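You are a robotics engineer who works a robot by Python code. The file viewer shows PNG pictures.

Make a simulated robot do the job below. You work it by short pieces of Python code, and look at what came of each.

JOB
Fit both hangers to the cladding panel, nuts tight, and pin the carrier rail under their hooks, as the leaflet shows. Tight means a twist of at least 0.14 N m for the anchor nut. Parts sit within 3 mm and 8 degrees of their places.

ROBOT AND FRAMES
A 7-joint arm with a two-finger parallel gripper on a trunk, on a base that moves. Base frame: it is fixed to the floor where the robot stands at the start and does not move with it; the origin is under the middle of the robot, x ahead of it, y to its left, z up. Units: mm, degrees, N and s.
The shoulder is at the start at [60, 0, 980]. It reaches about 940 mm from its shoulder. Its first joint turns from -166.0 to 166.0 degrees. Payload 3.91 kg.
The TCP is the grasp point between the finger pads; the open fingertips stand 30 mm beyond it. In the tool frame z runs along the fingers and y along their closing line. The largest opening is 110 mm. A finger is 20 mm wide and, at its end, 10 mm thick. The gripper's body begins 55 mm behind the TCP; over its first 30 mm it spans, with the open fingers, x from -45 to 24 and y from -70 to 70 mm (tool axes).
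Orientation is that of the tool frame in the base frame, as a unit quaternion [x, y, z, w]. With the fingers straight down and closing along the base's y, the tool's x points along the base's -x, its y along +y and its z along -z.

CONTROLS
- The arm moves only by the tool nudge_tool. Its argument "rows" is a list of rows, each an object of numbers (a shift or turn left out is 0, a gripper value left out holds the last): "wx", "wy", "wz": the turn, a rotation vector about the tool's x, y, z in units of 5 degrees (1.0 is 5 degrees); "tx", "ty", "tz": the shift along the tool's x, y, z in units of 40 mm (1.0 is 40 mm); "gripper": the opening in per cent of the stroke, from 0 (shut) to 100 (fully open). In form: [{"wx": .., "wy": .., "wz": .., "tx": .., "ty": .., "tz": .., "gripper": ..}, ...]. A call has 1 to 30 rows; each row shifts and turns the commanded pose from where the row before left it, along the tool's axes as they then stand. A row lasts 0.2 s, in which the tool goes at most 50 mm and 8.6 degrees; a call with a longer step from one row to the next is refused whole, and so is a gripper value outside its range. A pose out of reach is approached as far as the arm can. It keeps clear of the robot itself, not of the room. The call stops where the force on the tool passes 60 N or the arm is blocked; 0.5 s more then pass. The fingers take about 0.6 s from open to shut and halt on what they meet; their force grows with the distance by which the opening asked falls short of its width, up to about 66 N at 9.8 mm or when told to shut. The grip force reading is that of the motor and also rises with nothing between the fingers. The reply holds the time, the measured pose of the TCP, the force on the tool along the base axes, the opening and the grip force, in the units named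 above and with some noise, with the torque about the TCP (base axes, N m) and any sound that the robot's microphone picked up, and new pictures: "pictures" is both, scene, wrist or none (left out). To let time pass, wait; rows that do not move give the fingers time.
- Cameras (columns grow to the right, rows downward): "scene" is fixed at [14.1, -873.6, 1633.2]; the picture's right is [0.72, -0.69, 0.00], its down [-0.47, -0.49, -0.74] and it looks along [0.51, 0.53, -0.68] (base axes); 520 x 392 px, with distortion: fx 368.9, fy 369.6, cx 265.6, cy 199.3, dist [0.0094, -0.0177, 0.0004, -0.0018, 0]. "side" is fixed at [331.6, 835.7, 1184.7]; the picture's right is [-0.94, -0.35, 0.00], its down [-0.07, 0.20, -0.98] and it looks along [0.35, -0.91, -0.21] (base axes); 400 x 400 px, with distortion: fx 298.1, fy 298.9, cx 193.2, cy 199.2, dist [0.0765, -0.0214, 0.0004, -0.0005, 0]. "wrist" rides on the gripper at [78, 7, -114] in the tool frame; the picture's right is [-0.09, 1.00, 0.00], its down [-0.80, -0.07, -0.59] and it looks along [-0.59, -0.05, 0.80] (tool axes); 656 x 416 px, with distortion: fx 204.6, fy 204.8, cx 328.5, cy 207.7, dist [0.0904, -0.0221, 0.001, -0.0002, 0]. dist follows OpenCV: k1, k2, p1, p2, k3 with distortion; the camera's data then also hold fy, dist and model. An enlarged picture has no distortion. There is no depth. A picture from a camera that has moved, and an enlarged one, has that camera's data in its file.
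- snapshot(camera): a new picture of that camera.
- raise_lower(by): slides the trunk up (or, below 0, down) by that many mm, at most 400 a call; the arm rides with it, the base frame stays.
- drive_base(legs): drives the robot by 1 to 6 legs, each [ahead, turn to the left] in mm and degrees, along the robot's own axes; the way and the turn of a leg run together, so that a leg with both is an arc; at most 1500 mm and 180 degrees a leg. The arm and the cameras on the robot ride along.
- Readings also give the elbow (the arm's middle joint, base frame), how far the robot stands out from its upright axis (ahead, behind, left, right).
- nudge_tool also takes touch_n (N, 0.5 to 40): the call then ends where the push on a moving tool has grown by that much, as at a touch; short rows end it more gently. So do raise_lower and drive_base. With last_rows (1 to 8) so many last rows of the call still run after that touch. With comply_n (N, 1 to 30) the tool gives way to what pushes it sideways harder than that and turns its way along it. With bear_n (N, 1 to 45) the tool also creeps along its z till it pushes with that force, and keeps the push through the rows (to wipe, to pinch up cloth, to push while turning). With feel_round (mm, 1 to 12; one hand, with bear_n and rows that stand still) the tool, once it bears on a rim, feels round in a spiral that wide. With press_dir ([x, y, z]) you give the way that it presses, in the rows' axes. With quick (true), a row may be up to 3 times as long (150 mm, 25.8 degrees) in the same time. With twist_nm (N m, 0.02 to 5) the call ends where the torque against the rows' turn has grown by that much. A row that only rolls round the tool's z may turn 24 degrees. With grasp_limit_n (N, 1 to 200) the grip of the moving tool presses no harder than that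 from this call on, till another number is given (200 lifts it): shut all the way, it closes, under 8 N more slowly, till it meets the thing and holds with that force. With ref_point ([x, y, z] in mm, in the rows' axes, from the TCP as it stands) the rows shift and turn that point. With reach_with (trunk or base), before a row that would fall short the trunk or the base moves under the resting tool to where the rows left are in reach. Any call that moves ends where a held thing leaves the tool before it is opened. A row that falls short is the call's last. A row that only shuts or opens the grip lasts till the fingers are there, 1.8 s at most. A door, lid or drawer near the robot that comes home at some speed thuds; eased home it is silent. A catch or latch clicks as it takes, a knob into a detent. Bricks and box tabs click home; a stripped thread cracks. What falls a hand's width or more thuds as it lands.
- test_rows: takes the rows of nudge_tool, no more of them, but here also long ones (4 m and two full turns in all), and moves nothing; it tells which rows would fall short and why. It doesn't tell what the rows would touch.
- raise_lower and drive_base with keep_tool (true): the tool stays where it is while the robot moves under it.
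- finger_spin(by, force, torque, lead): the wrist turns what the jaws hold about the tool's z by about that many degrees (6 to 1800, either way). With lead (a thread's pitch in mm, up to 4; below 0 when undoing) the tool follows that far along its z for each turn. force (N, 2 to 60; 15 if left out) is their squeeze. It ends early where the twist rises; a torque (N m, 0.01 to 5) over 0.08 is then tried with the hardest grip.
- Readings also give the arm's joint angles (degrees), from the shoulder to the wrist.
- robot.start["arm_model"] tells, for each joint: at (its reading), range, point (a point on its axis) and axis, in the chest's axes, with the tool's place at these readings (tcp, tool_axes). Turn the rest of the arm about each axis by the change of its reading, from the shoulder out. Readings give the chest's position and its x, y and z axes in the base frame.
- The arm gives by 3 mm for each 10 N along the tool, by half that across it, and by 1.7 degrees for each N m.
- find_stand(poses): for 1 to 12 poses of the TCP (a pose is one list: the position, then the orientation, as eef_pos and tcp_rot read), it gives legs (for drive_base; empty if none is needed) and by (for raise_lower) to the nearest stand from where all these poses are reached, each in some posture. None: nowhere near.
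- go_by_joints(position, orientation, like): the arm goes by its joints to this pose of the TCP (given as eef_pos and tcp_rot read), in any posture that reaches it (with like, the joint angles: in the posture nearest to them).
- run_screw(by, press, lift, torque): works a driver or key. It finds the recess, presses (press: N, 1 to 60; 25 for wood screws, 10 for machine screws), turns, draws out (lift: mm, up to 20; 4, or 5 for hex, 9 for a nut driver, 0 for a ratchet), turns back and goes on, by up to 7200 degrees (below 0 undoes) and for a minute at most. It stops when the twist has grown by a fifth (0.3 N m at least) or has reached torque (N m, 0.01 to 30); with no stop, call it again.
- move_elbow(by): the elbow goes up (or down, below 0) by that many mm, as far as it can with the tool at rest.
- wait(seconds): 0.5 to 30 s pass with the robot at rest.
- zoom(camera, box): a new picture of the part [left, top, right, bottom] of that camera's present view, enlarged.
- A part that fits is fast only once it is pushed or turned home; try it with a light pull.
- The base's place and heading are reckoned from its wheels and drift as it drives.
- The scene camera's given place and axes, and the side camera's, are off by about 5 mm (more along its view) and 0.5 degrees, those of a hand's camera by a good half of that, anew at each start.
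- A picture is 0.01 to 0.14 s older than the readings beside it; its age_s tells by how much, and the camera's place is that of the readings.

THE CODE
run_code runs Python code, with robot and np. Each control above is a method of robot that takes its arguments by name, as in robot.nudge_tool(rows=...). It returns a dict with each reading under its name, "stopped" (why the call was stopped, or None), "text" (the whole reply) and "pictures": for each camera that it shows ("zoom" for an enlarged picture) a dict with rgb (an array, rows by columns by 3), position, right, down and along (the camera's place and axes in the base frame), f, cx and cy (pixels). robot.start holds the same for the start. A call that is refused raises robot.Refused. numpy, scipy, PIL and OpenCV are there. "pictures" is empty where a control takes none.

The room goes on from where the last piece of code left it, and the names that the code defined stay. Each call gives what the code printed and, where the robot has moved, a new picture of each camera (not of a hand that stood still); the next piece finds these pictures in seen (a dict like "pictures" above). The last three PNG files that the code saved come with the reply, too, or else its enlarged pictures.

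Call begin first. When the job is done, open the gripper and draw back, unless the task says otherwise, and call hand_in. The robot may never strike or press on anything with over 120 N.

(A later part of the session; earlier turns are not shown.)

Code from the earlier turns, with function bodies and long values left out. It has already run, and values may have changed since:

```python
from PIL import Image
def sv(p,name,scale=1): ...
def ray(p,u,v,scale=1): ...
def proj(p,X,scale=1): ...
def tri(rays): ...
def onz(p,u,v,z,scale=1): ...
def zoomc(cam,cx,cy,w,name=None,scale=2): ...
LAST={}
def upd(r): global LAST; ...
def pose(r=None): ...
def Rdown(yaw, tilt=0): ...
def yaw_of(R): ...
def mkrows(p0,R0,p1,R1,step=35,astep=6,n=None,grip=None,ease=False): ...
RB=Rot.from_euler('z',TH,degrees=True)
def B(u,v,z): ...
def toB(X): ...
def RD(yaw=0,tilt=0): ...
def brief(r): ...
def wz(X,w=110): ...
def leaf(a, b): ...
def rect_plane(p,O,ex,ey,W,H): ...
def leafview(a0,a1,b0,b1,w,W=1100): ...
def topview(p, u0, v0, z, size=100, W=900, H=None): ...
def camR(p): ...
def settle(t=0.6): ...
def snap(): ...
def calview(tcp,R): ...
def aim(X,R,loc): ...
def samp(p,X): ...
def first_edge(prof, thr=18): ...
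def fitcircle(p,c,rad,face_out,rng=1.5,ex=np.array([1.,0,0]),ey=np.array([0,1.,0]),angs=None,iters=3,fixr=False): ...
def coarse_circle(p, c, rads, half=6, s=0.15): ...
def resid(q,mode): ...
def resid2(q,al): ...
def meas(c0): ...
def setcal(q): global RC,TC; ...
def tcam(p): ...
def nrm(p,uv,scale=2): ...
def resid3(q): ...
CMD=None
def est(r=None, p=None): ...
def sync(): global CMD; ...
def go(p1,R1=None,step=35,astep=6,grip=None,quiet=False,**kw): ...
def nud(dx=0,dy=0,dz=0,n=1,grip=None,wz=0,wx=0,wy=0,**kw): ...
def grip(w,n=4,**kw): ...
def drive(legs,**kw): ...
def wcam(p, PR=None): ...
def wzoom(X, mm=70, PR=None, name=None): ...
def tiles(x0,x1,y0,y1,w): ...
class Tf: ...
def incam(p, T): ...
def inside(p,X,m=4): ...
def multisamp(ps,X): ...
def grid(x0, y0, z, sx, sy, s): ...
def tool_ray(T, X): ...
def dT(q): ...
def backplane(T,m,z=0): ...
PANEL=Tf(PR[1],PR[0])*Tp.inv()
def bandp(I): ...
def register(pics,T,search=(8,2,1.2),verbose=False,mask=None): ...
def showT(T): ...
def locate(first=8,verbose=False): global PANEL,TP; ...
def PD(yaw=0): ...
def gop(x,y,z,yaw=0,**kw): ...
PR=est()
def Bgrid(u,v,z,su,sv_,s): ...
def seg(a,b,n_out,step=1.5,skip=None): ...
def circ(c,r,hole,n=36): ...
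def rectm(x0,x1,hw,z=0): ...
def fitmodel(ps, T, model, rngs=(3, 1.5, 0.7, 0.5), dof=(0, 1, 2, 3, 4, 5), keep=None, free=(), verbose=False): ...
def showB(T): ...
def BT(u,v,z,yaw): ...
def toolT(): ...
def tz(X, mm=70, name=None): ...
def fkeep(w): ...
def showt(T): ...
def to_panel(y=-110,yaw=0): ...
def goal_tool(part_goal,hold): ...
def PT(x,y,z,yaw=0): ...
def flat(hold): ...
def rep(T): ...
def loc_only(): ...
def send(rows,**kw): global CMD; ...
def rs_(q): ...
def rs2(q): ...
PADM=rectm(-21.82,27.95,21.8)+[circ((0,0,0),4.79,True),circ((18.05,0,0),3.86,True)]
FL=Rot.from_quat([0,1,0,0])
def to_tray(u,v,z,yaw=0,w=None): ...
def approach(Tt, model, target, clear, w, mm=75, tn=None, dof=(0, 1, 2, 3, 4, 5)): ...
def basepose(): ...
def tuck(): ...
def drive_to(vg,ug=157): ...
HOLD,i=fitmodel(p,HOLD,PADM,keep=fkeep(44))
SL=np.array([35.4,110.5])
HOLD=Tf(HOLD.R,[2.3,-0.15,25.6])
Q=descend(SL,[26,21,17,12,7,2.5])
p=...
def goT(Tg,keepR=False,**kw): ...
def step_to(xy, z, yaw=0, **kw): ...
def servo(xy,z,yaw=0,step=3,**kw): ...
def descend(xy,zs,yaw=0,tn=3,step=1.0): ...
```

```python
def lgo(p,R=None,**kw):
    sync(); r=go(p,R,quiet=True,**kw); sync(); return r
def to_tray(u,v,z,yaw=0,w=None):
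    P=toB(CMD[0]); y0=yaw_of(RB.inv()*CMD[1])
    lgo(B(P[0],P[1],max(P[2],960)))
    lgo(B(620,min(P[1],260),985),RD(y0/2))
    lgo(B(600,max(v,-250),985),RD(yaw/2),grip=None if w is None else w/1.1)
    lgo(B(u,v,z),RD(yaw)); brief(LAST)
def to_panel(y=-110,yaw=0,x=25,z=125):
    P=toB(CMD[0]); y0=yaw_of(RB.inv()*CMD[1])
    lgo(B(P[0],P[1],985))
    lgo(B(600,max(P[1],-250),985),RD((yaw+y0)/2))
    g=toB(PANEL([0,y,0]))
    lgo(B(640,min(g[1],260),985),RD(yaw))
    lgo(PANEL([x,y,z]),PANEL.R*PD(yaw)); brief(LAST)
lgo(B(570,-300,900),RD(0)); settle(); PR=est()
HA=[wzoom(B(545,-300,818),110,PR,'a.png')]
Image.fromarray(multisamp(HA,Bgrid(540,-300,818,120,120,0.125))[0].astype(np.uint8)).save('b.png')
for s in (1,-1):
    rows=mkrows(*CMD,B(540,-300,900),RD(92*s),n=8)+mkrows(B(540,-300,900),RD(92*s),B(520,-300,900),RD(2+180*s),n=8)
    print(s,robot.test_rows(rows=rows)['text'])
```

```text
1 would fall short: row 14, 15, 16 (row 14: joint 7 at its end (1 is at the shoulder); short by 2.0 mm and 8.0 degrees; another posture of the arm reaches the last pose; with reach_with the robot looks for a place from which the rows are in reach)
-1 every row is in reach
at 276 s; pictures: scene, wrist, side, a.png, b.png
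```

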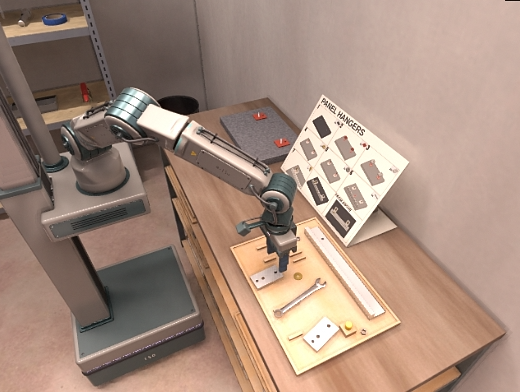

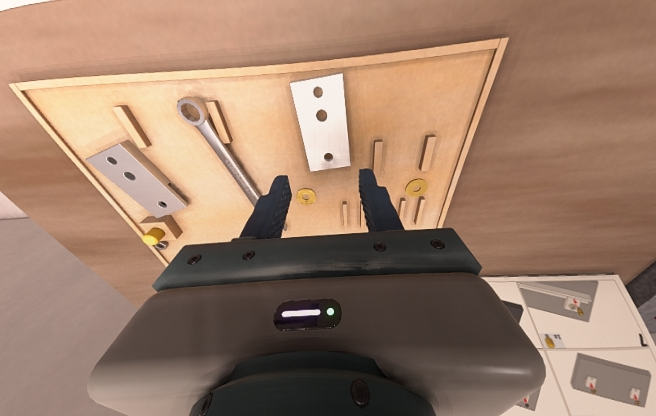

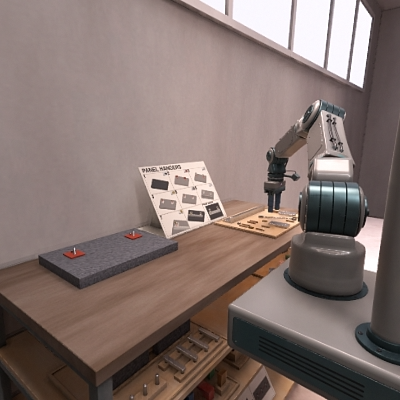

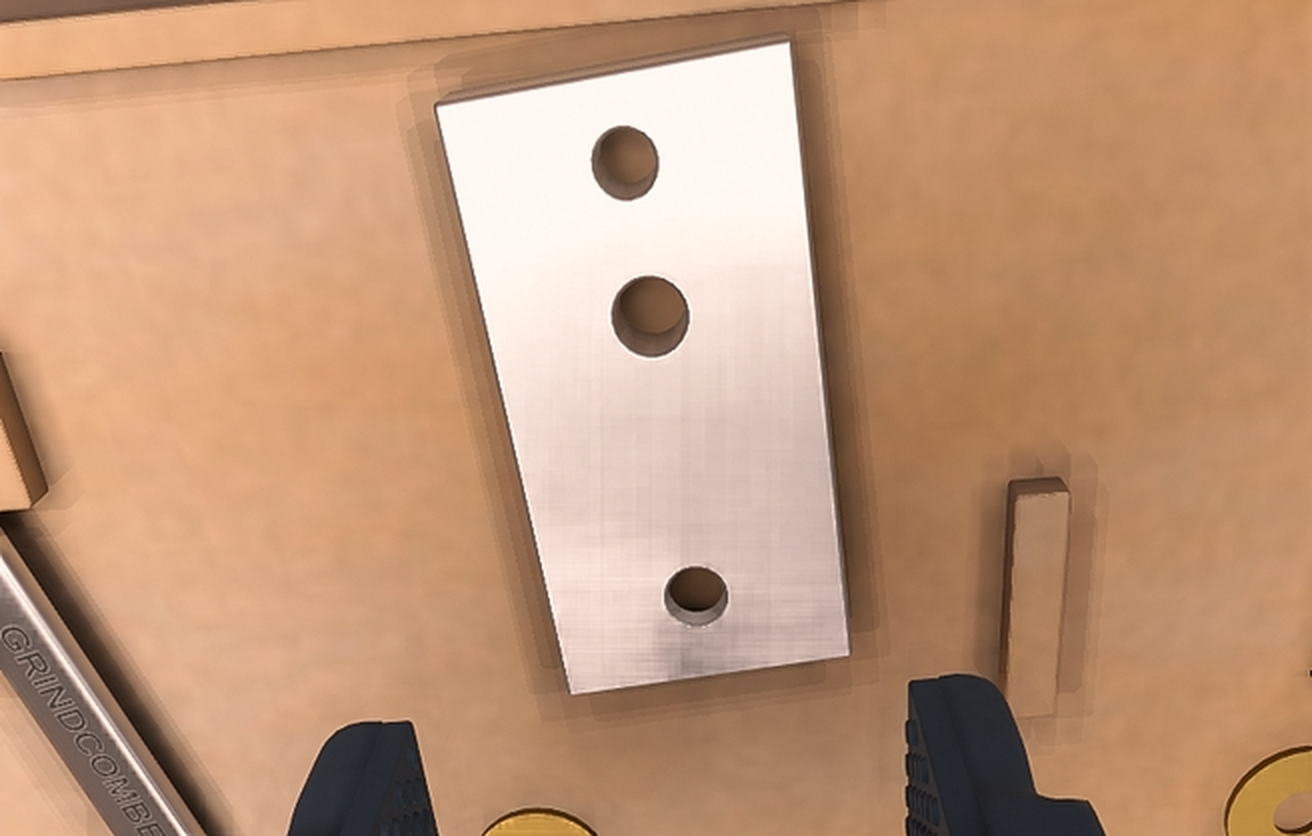

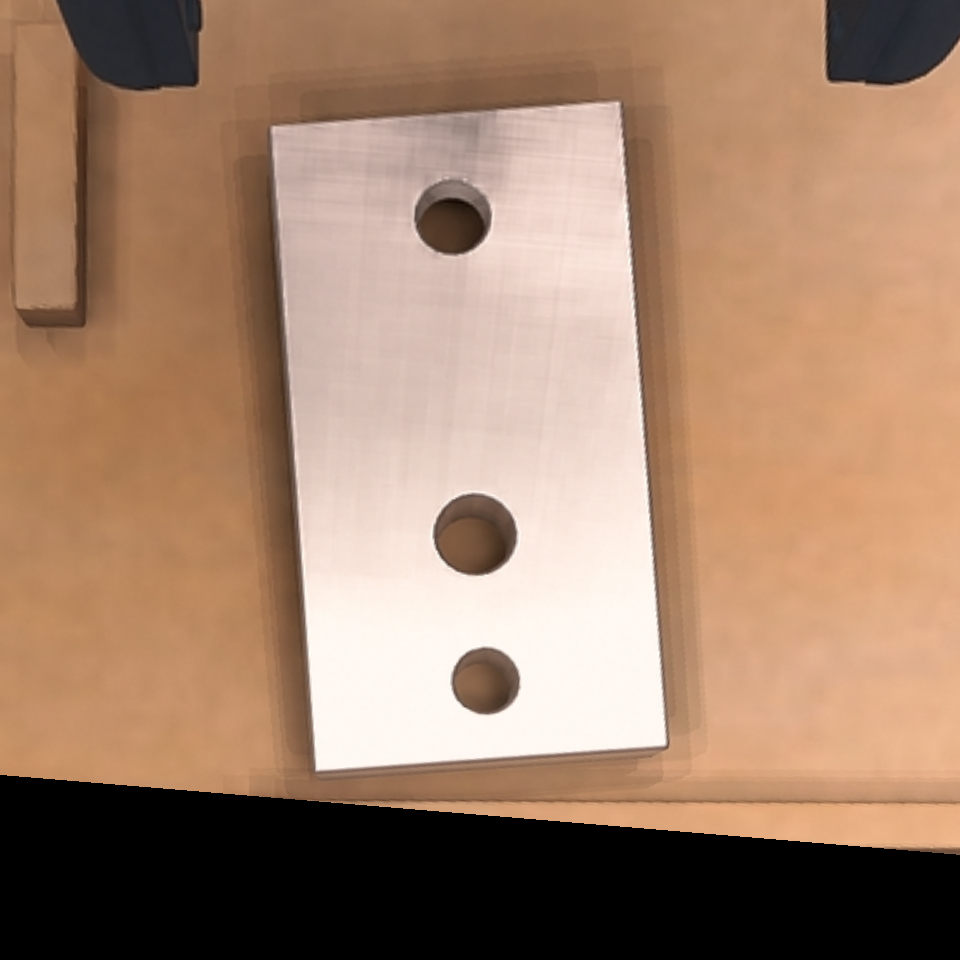

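```python
HANG=rectm(-51.8,27.8,21.8)+[circ((0,0,0),5.1,True),circ((18,0,0),4.15,True),circ((-39,0,0),4.65,True)]
T,i=fitmodel(HA,BT(532.8,-299.4,820,183.9),HANG,dof=(2,3,4,5),free=(4,5,6),verbose=True); print(showB(T))
lgo(B(540,-280,900),RD(-88),astep=8); settle(); PR=est()
p=wzoom(B(545,-300,818),90,PR,'a.png'); HA.append(p)
T,i=fitmodel(p,T,HANG,dof=(2,3,4,5),free=(4,5,6),verbose=True); print(showB(T))
lgo(B(532,-299,890),RD(-176),astep=8); settle(); PR=est()
p=wzoom(B(545,-300,818),100,PR,'b.png'); HA.append(p)
T,i=fitmodel(p,T,HANG,dof=(2,3,4,5),free=(4,5,6),verbose=True); print(showB(T))
T2,i=fitmodel(p,T,HANG,dof=(2,),free=range(7),verbose=True,rngs=(0.7,0.5)); 
for x,r_ in((0,5.1),(18,4.15),(-39,4.65)):
    c=fitcircle(p,T([x,0,0]),r_,True,rng=0.8); print(T.inv()(c[0]),c[1:])
print(LAST['joint angles'])
```

```text
{'n': 268, 'med': 0.11609086937152568, 'off': array([ 0.  ,  0.  ,  0.  ,  0.  , -0.05, -0.11, -0.04]), 'grp': [0.08, 0.0, -0.09, -0.28, 0.01, 0.03, -0.0]}
uvz [ 532.73 -299.2   820.75] ypr [-175.91    0.      0.  ]
{'n': 252, 'med': 0.05937360860082208, 'off': array([0.  , 0.  , 0.  , 0.  , 0.01, 0.11, 0.08]), 'grp': [0.35, -0.01, -0.03, -0.04, 0.0, -0.07, -0.02]}
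uvz [ 532.33 -299.72  818.87] ypr [-175.97    0.      0.  ]
{'n': 268, 'med': 0.08756636002193147, 'off': array([ 0.  ,  0.  ,  0.  ,  0.  ,  0.03, -0.12, -0.09]), 'grp': [0.04, 0.03, -0.13, -0.09, -0.02, 0.08, 0.01]}
uvz [ 533.32 -299.45  819.79] ypr [-175.95    0.      0.  ]
{'n': 268, 'med': 0.05351383778748442, 'off': array([ 0.05,  0.03, -0.13, -0.08,  0.01, -0.12, -0.09]), 'grp': [-0.0, 0.0, -0.02, -0.01, -0.0, 0.08, 0.0]}
[0.27 0.01 0.  ] (np.float64(5.1046714354487035), 0.03848243814480945)
[18.37  0.02  0.  ] (np.float64(4.160129753617794), 0.040911583635168114)
[-39.05   0.01   0.  ] (np.float64(4.731865544415826), 0.02922823570148214)
[52.9, 49.4, -11.0, 74.8, 9.9, 56.7, 110.2]
at 282 s; pictures: scene, wrist, side, a.png, b.png
```

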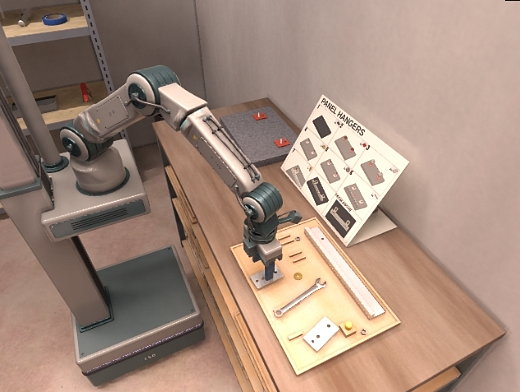

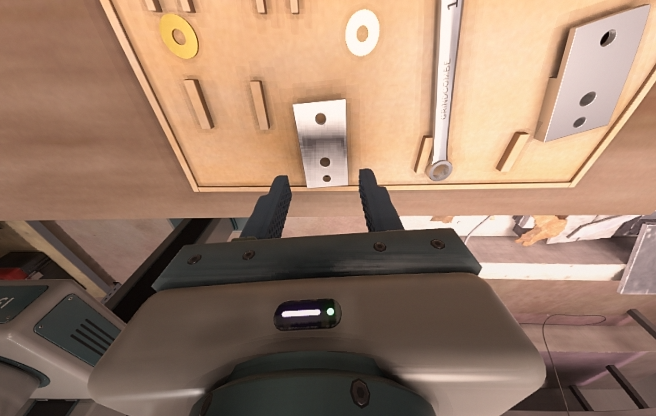

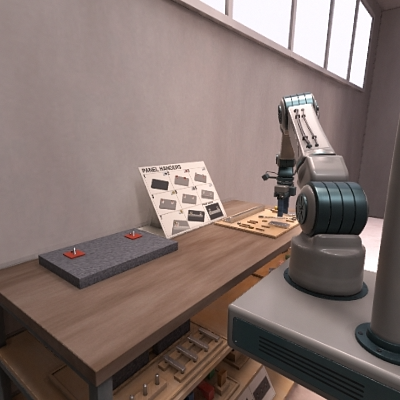

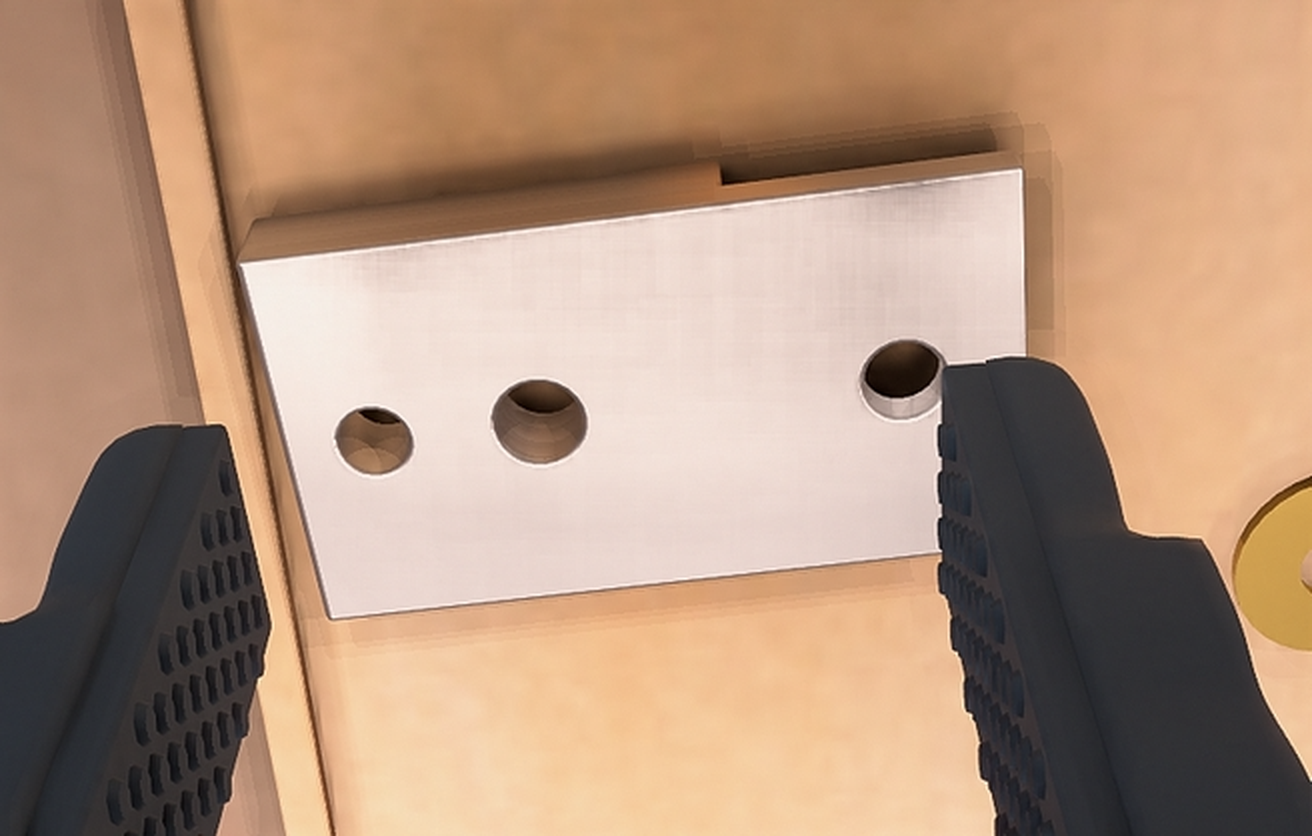

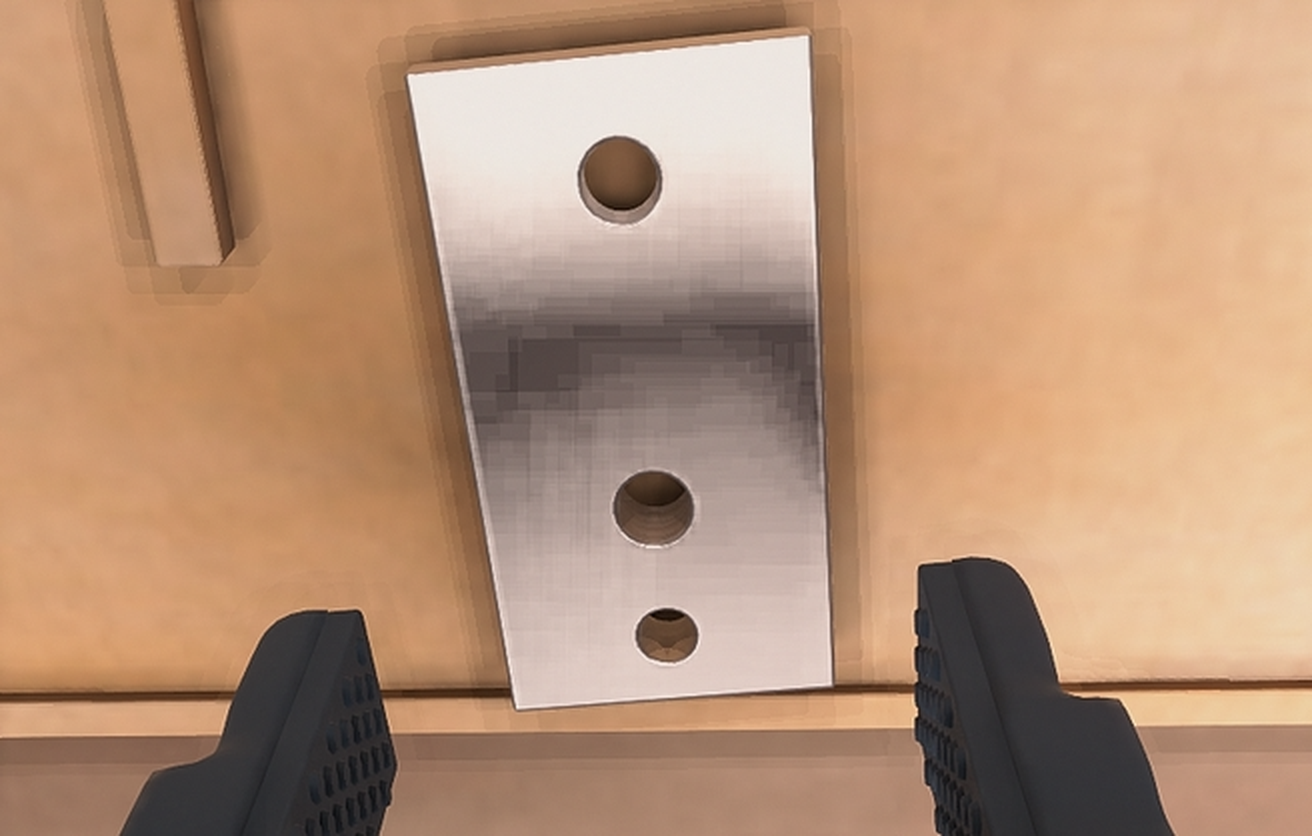

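```python
HANG=rectm(-51.8,27.6,21.6)+[circ((0,0,0),5.08,True),circ((18,0,0),4.14,True),circ((-39.1,0,0),4.7,True)]
T,i=fitmodel(p,T,HANG,dof=(2,3,4,5),verbose=True); print(showB(T))
Tt=toolT().inv()*T
Tt=approach(Tt,HANG,(-2,0,19),(20,8,3.5),55,mm=100,dof=(2,3,4,5))
r=nud(dz=7,n=14,touch_n=3); r=settle(); brief(r)
Tt=Tf(Tt.R,Tt.t-[0,0,3.5]); p=tz(Tt([-10,0,0]),100,'a.png'); Tt,i=fitmodel(p,Tt,HANG,keep=fkeep(55)); print(showt(Tt),i)
Tt,i=fitmodel(p,Tf(FL,Tt.t),HANG,keep=fkeep(55),dof=(2,3,4,5)); print(showt(Tt),i)
```

```text
{'n': 264, 'med': 0.04790498386676845, 'off': array([0., 0., 0., 0., 0., 0., 0.]), 'grp': [0.02, -0.08, -0.03, 0.0, 0.02, 0.01, -0.01]}
uvz [ 533.47 -299.49  820.58] ypr [-175.93    0.      0.  ]
xyz [-2.49  0.7  38.6 ] ypr [-0.1  0.   0. ] n 231 e 0.066 Fz 0.22
xyz [-2.21  0.1  26.6 ] ypr [0.23 0.   0.  ] n 232 e 0.112 Fz 0.25
xyz [-1.75 -0.89 23.58] ypr [0.27 0.   0.  ] n 231 e 0.116 Fz 0.18
t 289.9 uvz [ 534.94 -300.93  838.6 ] yaw -176.2 z [-0.006, 0.001, -1.0] F [0.24 0.13 0.63] T [-0.02  0.03  0.01] w 55.7 gf 0.0 | stop: None
xyz [-1.42 -1.05 18.43] ypr [0.21 0.43 0.01] {'n': 264, 'med': 0.07539907629674758, 'off': array([0., 0., 0., 0., 0., 0., 0.]), 'grp': [0.02, -0.06, -0.04, -0.0, -0.34, -0.04, -0.02]}
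xyz [-1.52 -1.06 18.5 ] ypr [0.25 0.   0.  ] {'n': 264, 'med': 0.09226941874982246, 'off': array([0., 0., 0., 0., 0., 0., 0.]), 'grp': [0.02, -0.26, -0.03, 0.02, -0.28, -0.03, -0.04]}
at 290 s; pictures: scene, wrist, side, a.png
```

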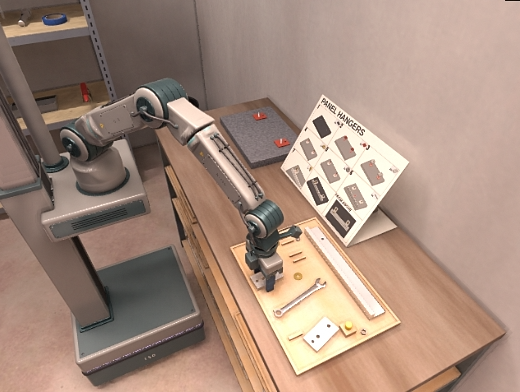

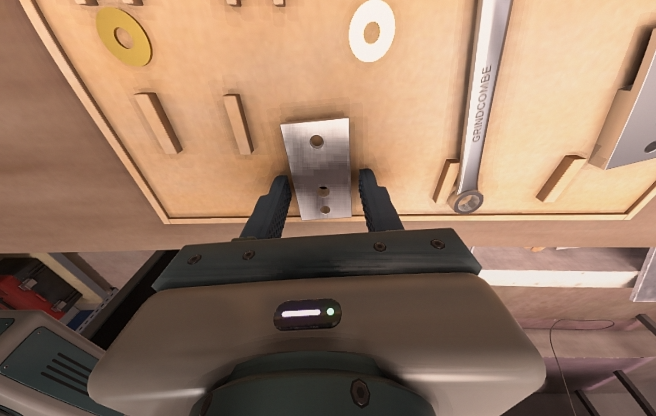

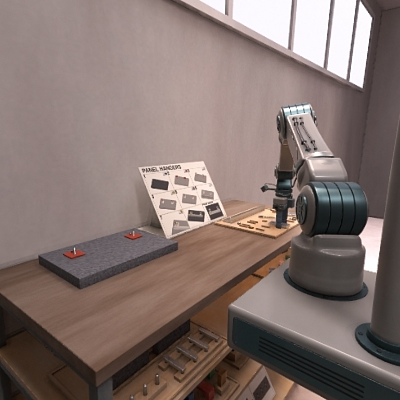

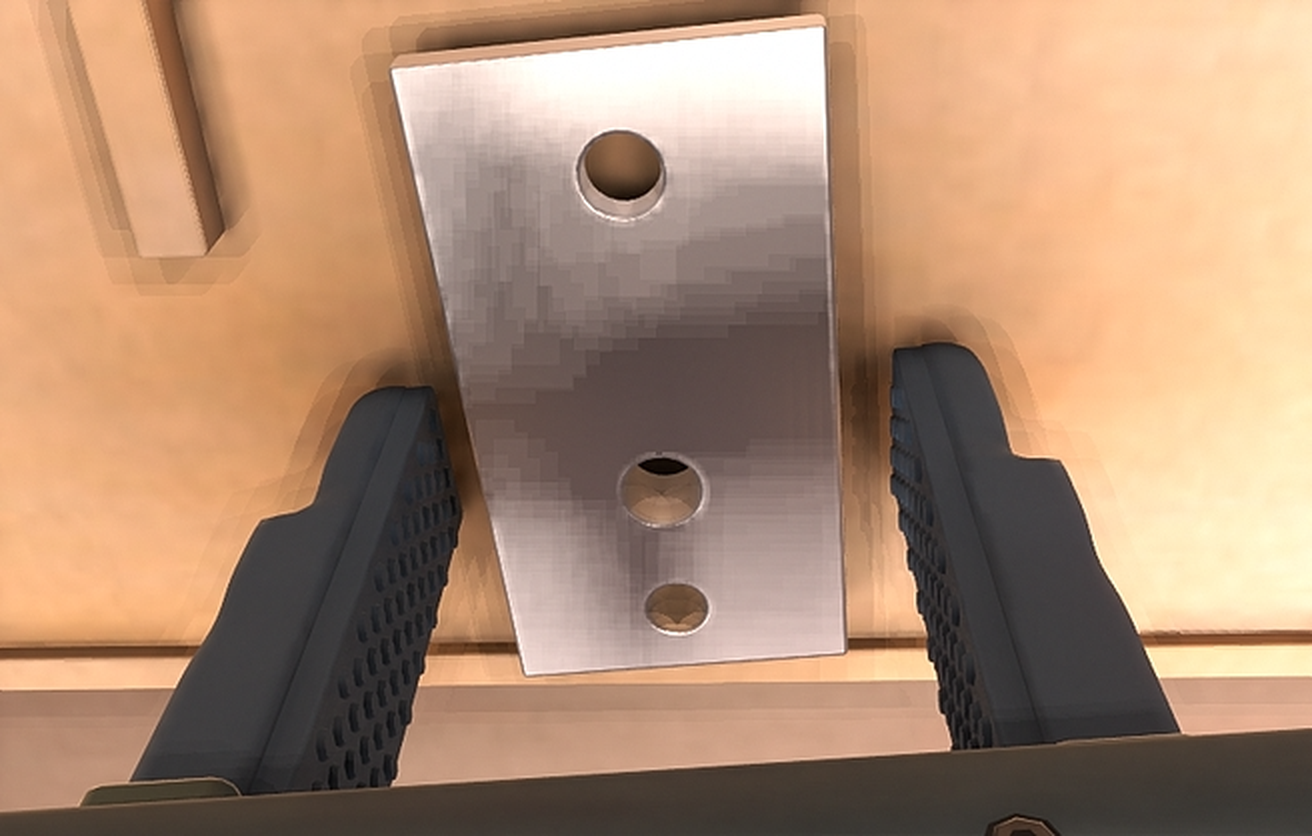

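```python
r=nud(dz=-1.8,dy=-0.8,n=2)
r=grip(0,n=6,grasp_limit_n=35); r=settle(); brief(r)
r=nud(dz=-5,n=3); r=nud(dz=-50,n=4); r=settle(); brief(r)
def hfit(Tt,name=None):
    p=tz(Tt([-12,0,0]),100,name); T,i=fitmodel(p,Tt,HANG,keep=fkeep(44)); print(showt(T),i['n'],i['med'],i['grp']); return T
HOLD=hfit(Tf(FL,[-1.5,0,20]))
P=toB(CMD[0]); lgo(B(P[0],P[1],985)); lgo(B(560,-200,985),RD(-88),astep=8); lgo(B(600,0,985),RD(0),astep=8)
to_panel(110); locate(12)
HOLD=hfit(HOLD,'a.png')
```

```text
t 293.1 uvz [ 535.29 -299.45  841.2 ] yaw -176.2 z [-0.007, 0.003, -1.0] F [0.14 0.43 0.49] T [-0.03 -0.02  0.01] w 43.9 gf 32.4 | stop: None
t 296.0 uvz [ 535.22 -298.94  895.8 ] yaw -176.2 z [-0.007, 0.003, -1.0] F [ 0.28 -0.38 -0.89] T [-0.01 -0.01  0.02] w 43.9 gf 32.0 | stop: None
xyz [-1.18 -0.26 20.03] ypr [0.2  0.46 0.08] 222 0.05961941008742862 [0.03, -0.09, -0.02, -0.01, -0.06, 0.0, -0.04]
t 307.8 uvz [859.94 455.   957.2 ] yaw -1.4 z [-0.005, -0.007, -1.0] F [-0.25  0.44 -0.7 ] T [-0.03 -0.01  0.01] w 43.9 gf 32.0 | stop: None
tool in panel: pos [ 23.77 111.52 126.26] yaw 0.42 z-axis [-1.01 -6.45] mrad n 497 e 0.012 | corr [ 1.85 -1.57  0.01]
xyz [-1.21 -0.23 20.  ] ypr [ 0.3  -0.05  0.88] 221 0.0554847223658399 [0.04, -0.07, 0.0, -0.02, -0.02, 0.02, 0.02]
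at 308 s; pictures: scene, wrist, side, a.png
```

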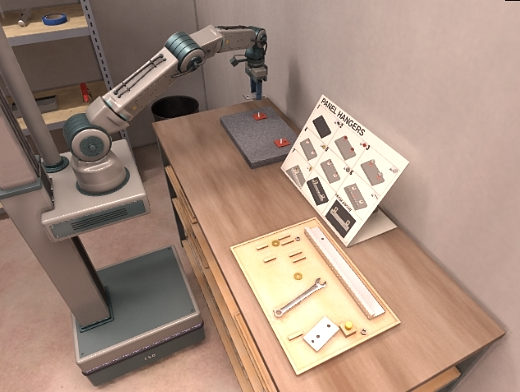

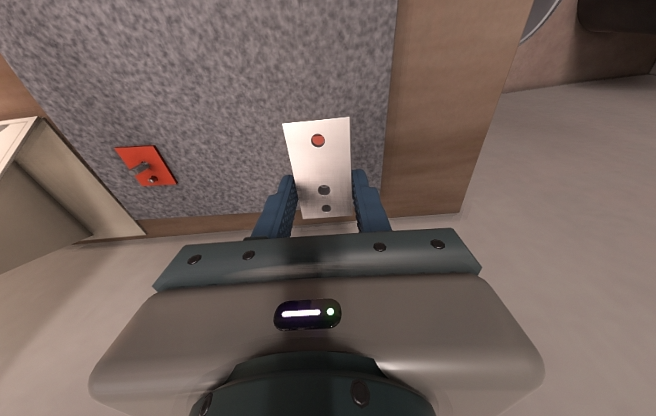

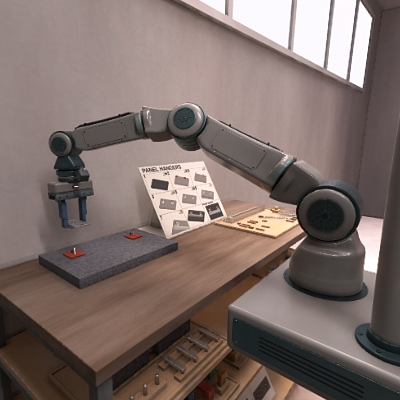

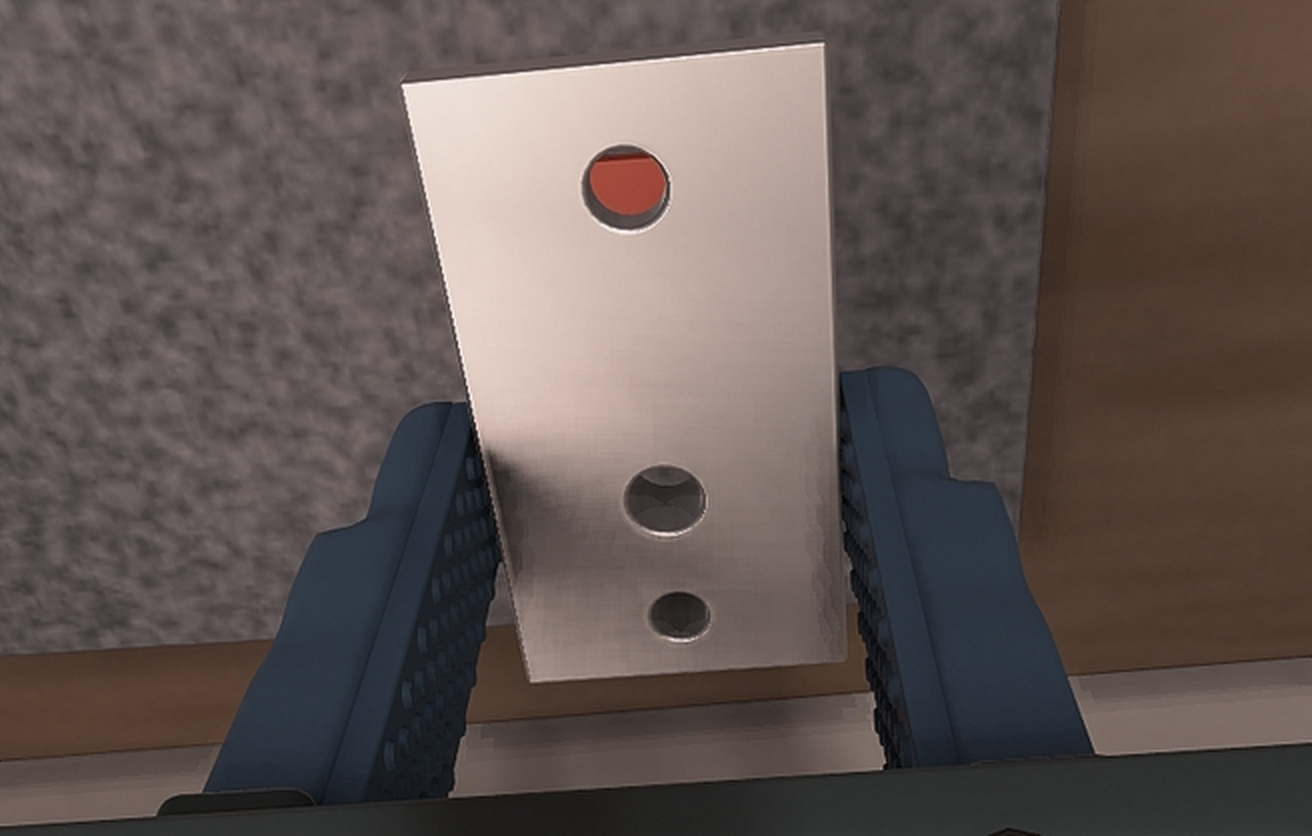

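```python
HOLD=flat(HOLD)
gop(34,110.5,95,0,quiet=True); locate()
for c in (18,8,4,1.5): Q=servo(SL,37+c,step=8 if c>10 else 3)
assert np.linalg.norm(Q.t[:2]-SL)<1.0
Q=descend(SL,[34,29,24.5,20,14])
hfit(HOLD,'a.png')
```

```text
tool in panel: pos [ 34.62 109.28  95.35] yaw 0.42 z-axis [2.4  1.22] mrad n 379 e 0.011 | corr [ 0.62 -1.22  0.35]
tool in panel: pos [ 34.72 111.37  73.2 ] yaw -0.59 z-axis [1.39 0.47] mrad n 295 e 0.011 | corr [ 0.53  0.64 -1.8 ]
   part in panel [ 35.95 111.14  53.21] yaw -0.28 F [ 0.03  0.21 -1.3 ]
tool in panel: pos [ 34.61 110.73  65.55] yaw -0.59 z-axis [1.57 0.52] mrad n 273 e 0.011 | corr [0.45 0.   0.55]
   part in panel [ 35.85 110.5   45.55] yaw -0.28 F [ 0.07 -0.07 -0.4 ]
tool in panel: pos [ 34.44 111.37  60.47] yaw -0.58 z-axis [1.59 0.38] mrad n 250 e 0.010 | corr [ 0.28  0.64 -0.52]
   part in panel [ 35.68 111.14  40.48] yaw -0.28 F [ 0.04  0.04 -1.2 ]
tool in panel: pos [ 33.98 110.31  58.23] yaw -0.59 z-axis [1.65 0.44] mrad n 244 e 0.010 | corr [-0.18 -0.42 -0.27]
   part in panel [ 35.22 110.08  38.23] yaw -0.29 F [-0.22 -0.01 -0.82]
tool in panel: pos [ 33.91 111.33  54.7 ] yaw -0.59 z-axis [1.68 0.42] mrad n 235 e 0.010 | corr [-0.25  0.6   0.7 ]
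   part in panel [ 35.15 111.1   34.7 ] yaw -0.28 F [-0.26 -0.01 -1.04]
tool in panel: pos [ 34.24 110.45  49.4 ] yaw -0.59 z-axis [1.54 0.27] mrad n 215 e 0.011 | corr [ 0.08 -0.28  0.4 ]
   part in panel [ 35.48 110.22  29.4 ] yaw -0.28 F [ 0.38  0.1  -0.97]
tool in panel: pos [ 33.88 110.5   44.57] yaw -0.59 z-axis [1.62 0.45] mrad n 209 e 0.011 | corr [-0.28 -0.23  0.07]
   part in panel [ 35.12 110.27  24.57] yaw -0.28 F [-0.08 -0.06 -0.89]
tool in panel: pos [ 34.97 110.97  40.15] yaw -0.59 z-axis [1.17 0.34] mrad n 194 e 0.012 | corr [0.81 0.24 0.15]
   part in panel [ 36.2  110.74  20.15] yaw -0.28 F [-1.01  0.17 -0.44]
t 324.3 uvz [871.33 454.36 866.4 ] yaw -2.6 z [0.0, 0.0, -1.0] F [-0.63 -0.32  0.4 ] T [-0.   -0.03  0.  ] w 43.9 gf 32.3 | stop: stopped in row 7: the force on the tool changed by as much as was asked; the commanded pose now lies on the row's line, as far along as the tool got
tool in panel: pos [ 33.94 111.47  35.97] yaw -0.58 z-axis [ 3.04 -0.56] mrad n 186 e 0.011 | corr [-3.48 -0.31  0.74]
   part in panel [ 35.21 111.22  15.97] yaw -0.28 F [0.17 0.03 0.84]
xyz [-1.21 -0.23 20.05] ypr [ 0.32 -0.1   0.81] 216 0.05570352518349253 [0.04, -0.07, -0.01, -0.01, -0.03, 0.12, 0.02]
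at 325 s; pictures: scene, wrist, side, a.png
```

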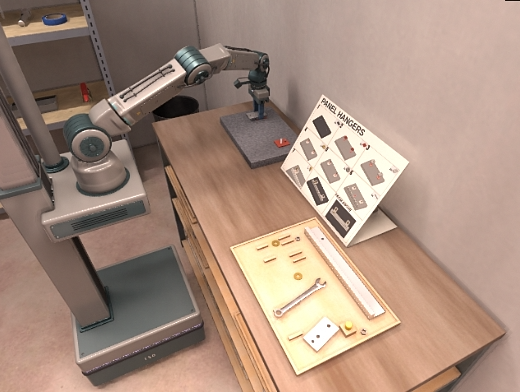

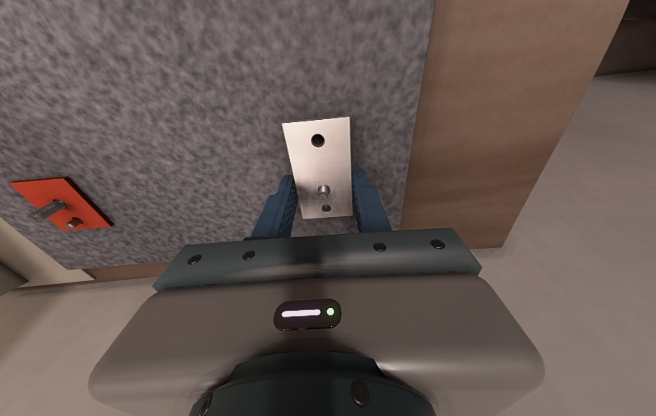

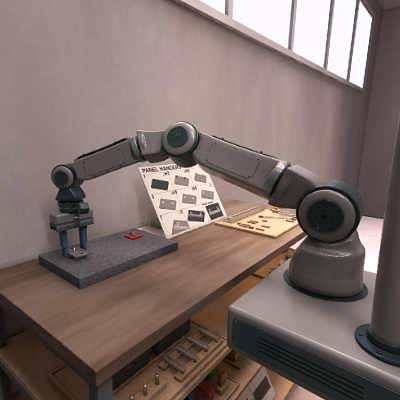

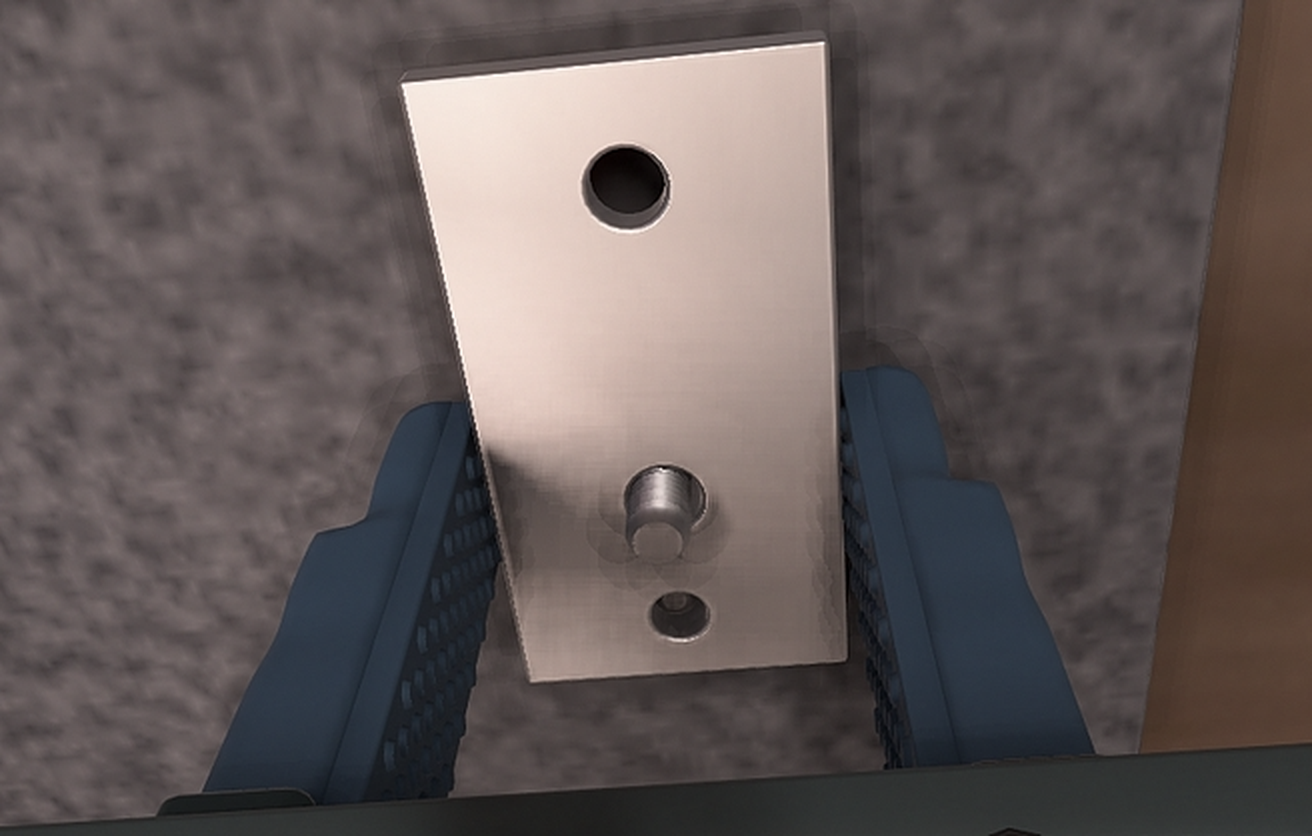

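```python
r=grip(54,n=5); r=nud(dz=-12,n=2); r=nud(dz=-55,n=3); T=locate()
def part_on_panel(model,T0,mm=100,name=None,c=(0,0,0),dof=(0,1,2,3,4,5)):
    Tt=TP.inv()*T0; p=tz(Tt(c),mm,name); Tt,i=fitmodel(p,Tt,model,keep=fkeep(LAST['grip_width']),dof=dof); Q=TP*Tt
    print('on panel',Q.t,Q.R.as_euler('ZYX',degrees=True),i['n'],round(i['med'],3)); return Q
HL=part_on_panel(HANG,PT(35.2,111.2,16),c=(-12,0,0))
sync(); locate(); print('panel now',toB(PANEL.t),basepose())
def stand(vg):
    d=toB(PANEL.t)-np.array([839.4,339.3,827]); drive_to(vg+d[1],158+d[0])
def tuck():
    (u,v),h=basepose(); P=toB(CMD[0])
    lgo(B(P[0],P[1],max(P[2],985)))
    lgo(B(u+450,np.clip(P[1],v-150,v+150),1000),RD(0))
    lgo(B(u+440,v,1000),RD(0))
stand(10)
```

```text
tool in panel: pos [ 34.9  111.29 103.29] yaw -0.58 z-axis [-5.06  2.86] mrad n 387 e 0.011 | corr [ 1.17 -0.22  0.32]
on panel [ 35.32 111.26  15.69] [-0.31 -0.8   1.07] 259 0.057
tool in panel: pos [ 34.91 111.27 103.19] yaw -0.59 z-axis [-5.21  2.82] mrad n 387 e 0.012 | corr [-0.76  0.28 -0.09]
panel now [833.08 343.95 829.65] (array([154.88, 237.74]), np.float64(-0.08205811176038225))
base [ 40.94 237.15] -91.0 None
base [36.6  13.86] 2.4 None
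base [156.54  18.25] 0.0 None
stand (array([154.55,  18.53]), np.float64(0.03389884257258302))
at 345 s; pictures: scene, wrist, side, 914_zoom.png, 915_zoom.png, 916_zoom.png
```

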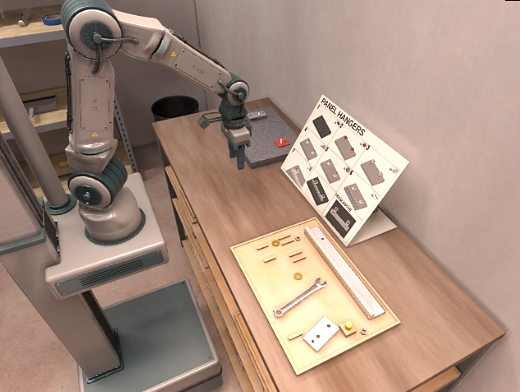

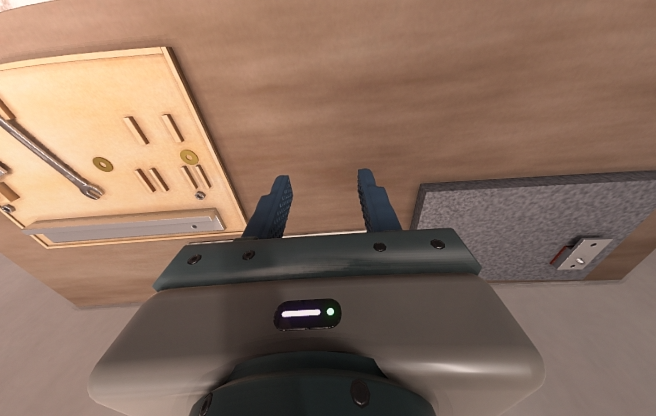

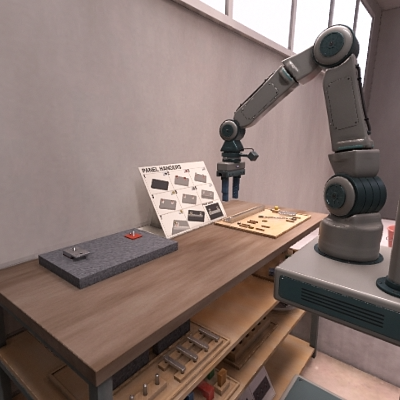

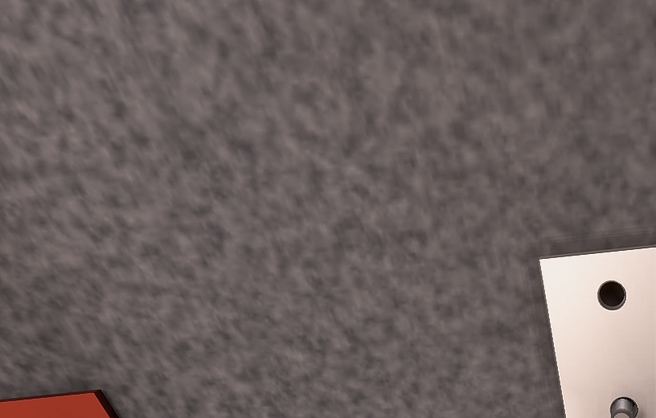

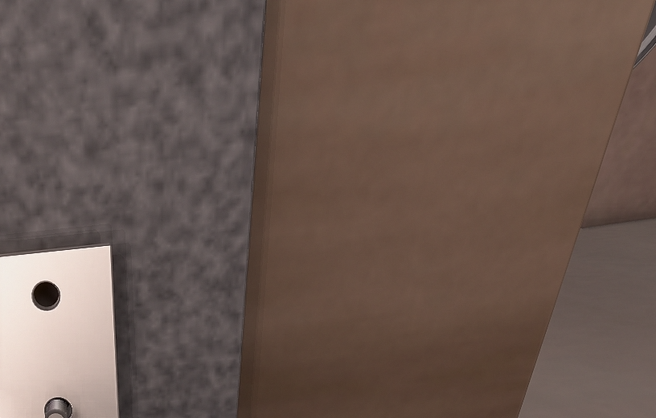

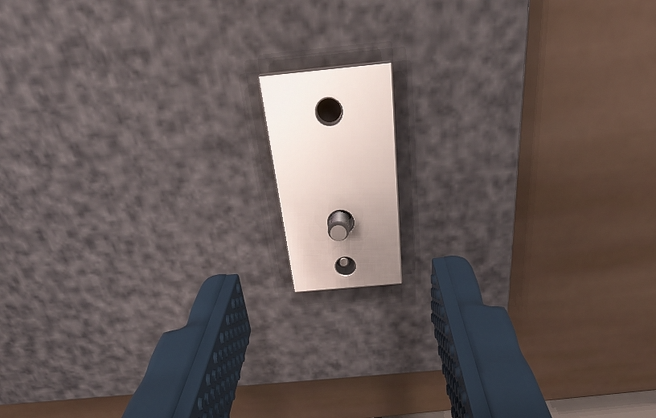

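```python
lgo(B(580,-250,985),RD(-80),astep=8,grip=52/1.1); lgo(B(578,-502,895),RD(-163),astep=8); settle(); PR=CMD
p=wzoom(B(590,-500,820),120,PR)
Image.fromarray(multisamp([p],Bgrid(590,-502,821,130,130,0.14))[0].astype(np.uint8)).save('a.png')
def coarse_part(p,T,r_,half=12):
    c=coarse_circle(p,T.t,[r_],half); return Tf(T.R,c)
T=coarse_part(p,BT(578,-502,821,-162.7),5.1,9)
T,i=fitmodel(p,T,HANG,dof=(2,3,4,5),verbose=True); print(showB(T))
```

```text
{'n': 264, 'med': 0.051582321274629805, 'off': array([0., 0., 0., 0., 0., 0., 0.]), 'grp': [0.03, -0.13, 0.0, 0.01, 0.01, 0.02, 0.03]}
uvz [ 580.45 -497.91  820.85] ypr [-161.94    0.      0.  ]
at 351 s; pictures: scene, wrist, side, a.png
```

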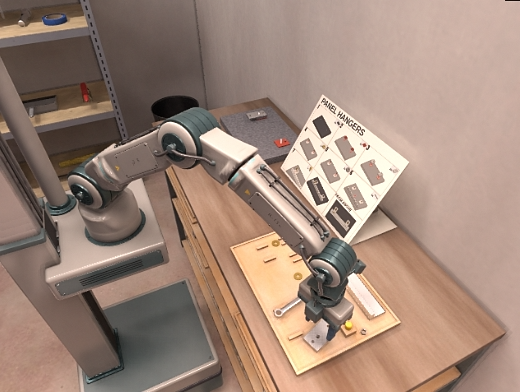

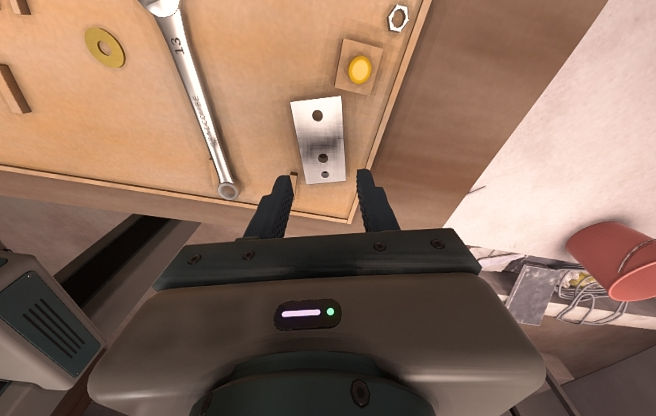

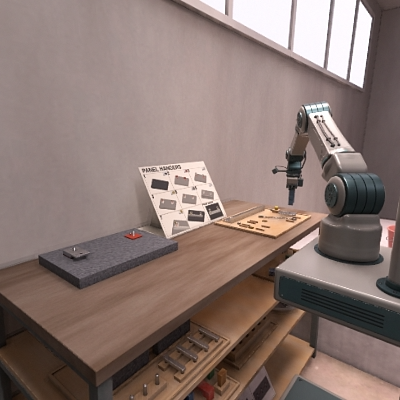

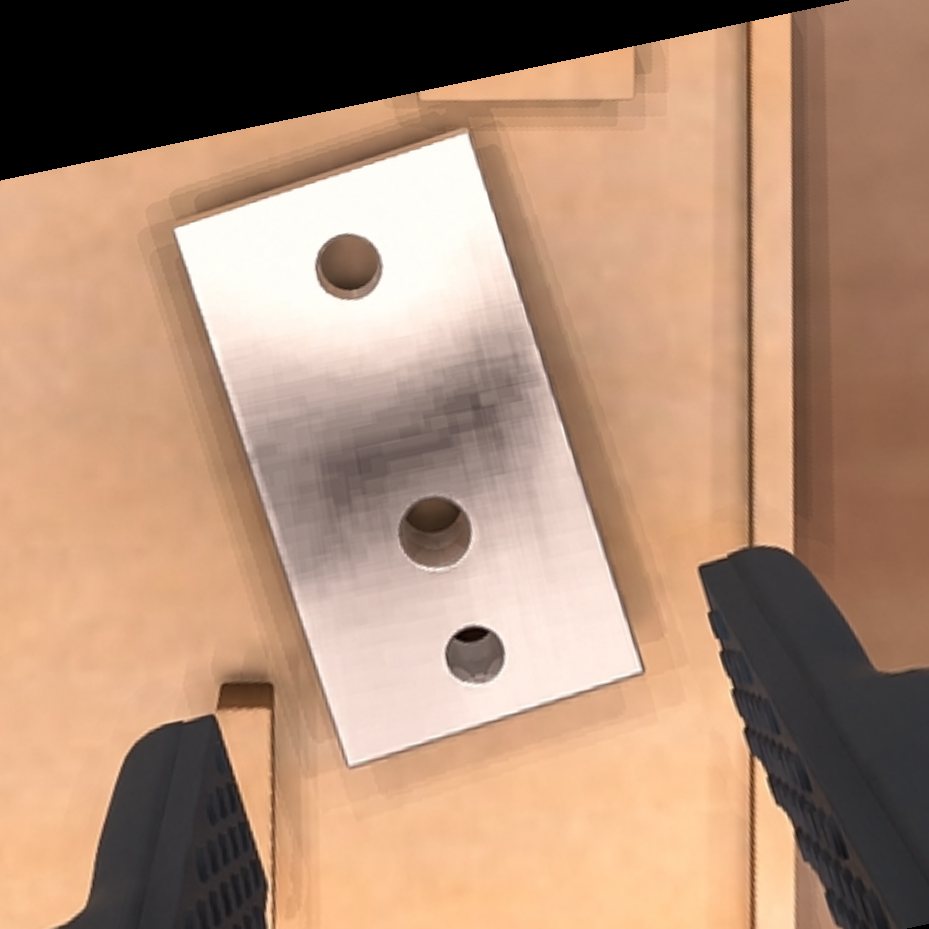

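```python
Tt=approach(toolT().inv()*T,HANG,(-4,0,20),(22,8,3,0),52,mm=100,tn=4,dof=(2,3,4,5))
r=grip(0,n=6,grasp_limit_n=35); r=settle(); brief(r)
r=nud(dz=-5,n=3); r=nud(dz=-50,n=4); r=settle(); brief(r)
HOLD=hfit(Tt)
P=toB(CMD[0]); lgo(B(P[0],P[1],985)); lgo(B(580,-250,985),RD(-80),astep=8); lgo(B(600,0,985),RD(0),astep=8)
to_panel(-110); locate(14); print('panel now',toB(PANEL.t),basepose())
HOLD=hfit(HOLD,'a.png')
```

```text
xyz [-5.22  0.02 41.89] ypr [0. 0. 0.] n 233 e 0.059 Fz 0.24
xyz [-3.43 -0.62 27.91] ypr [0.04 0.   0.  ] n 231 e 0.059 Fz -0.23
xyz [-3.48  0.52 22.54] ypr [0.01 0.   0.  ] n 231 e 0.053 Fz -0.39
xyz [-4.24 -0.27 20.39] ypr [0.01 0.   0.  ] n 232 e 0.076 Fz -0.17
t 359.6 uvz [ 583.45 -497.15  840.7 ] yaw -161.9 z [-0.003, 0.003, -1.0] F [ 0.12 -0.19  0.37] T [ 0.07 -0.04 -0.01] w 43.6 gf 33.4 | stop: None
t 362.3 uvz [ 585.29 -498.86  896.  ] yaw -161.9 z [-0.005, 0.003, -1.0] F [-0.15  0.14 -0.72] T [-0.   -0.02 -0.01] w 43.6 gf 33.5 | stop: None
xyz [-4.18 -0.27 20.11] ypr [0.01 0.27 0.18] 223 0.04258726705528204 [0.02, -0.07, -0.0, -0.01, -0.03, 0.02, -0.04]
t 373.4 uvz [856.71 230.29 952.7 ] yaw -1.6 z [0.002, 0.0, -1.0] F [-0.22 -0.6  -0.5 ] T [-0.02 -0.05  0.03] w 43.6 gf 33.5 | stop: None
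tool in panel: pos [  32.68 -118.65  123.83] yaw -0.23 z-axis [2.92 3.48] mrad n 413 e 0.010 | corr [ 6.03 -6.48 -0.11]
panel now [826.2  349.91 829.33] (array([154.99,  18.15]), np.float64(0.044774555472873345))
xyz [-4.22 -0.23 20.13] ypr [ 0.09 -0.27  0.48] 221 0.08457822001910564 [0.03, -0.07, -0.01, -0.03, -0.25, 0.03, 0.05]
at 374 s; pictures: scene, wrist, side, a.png
```

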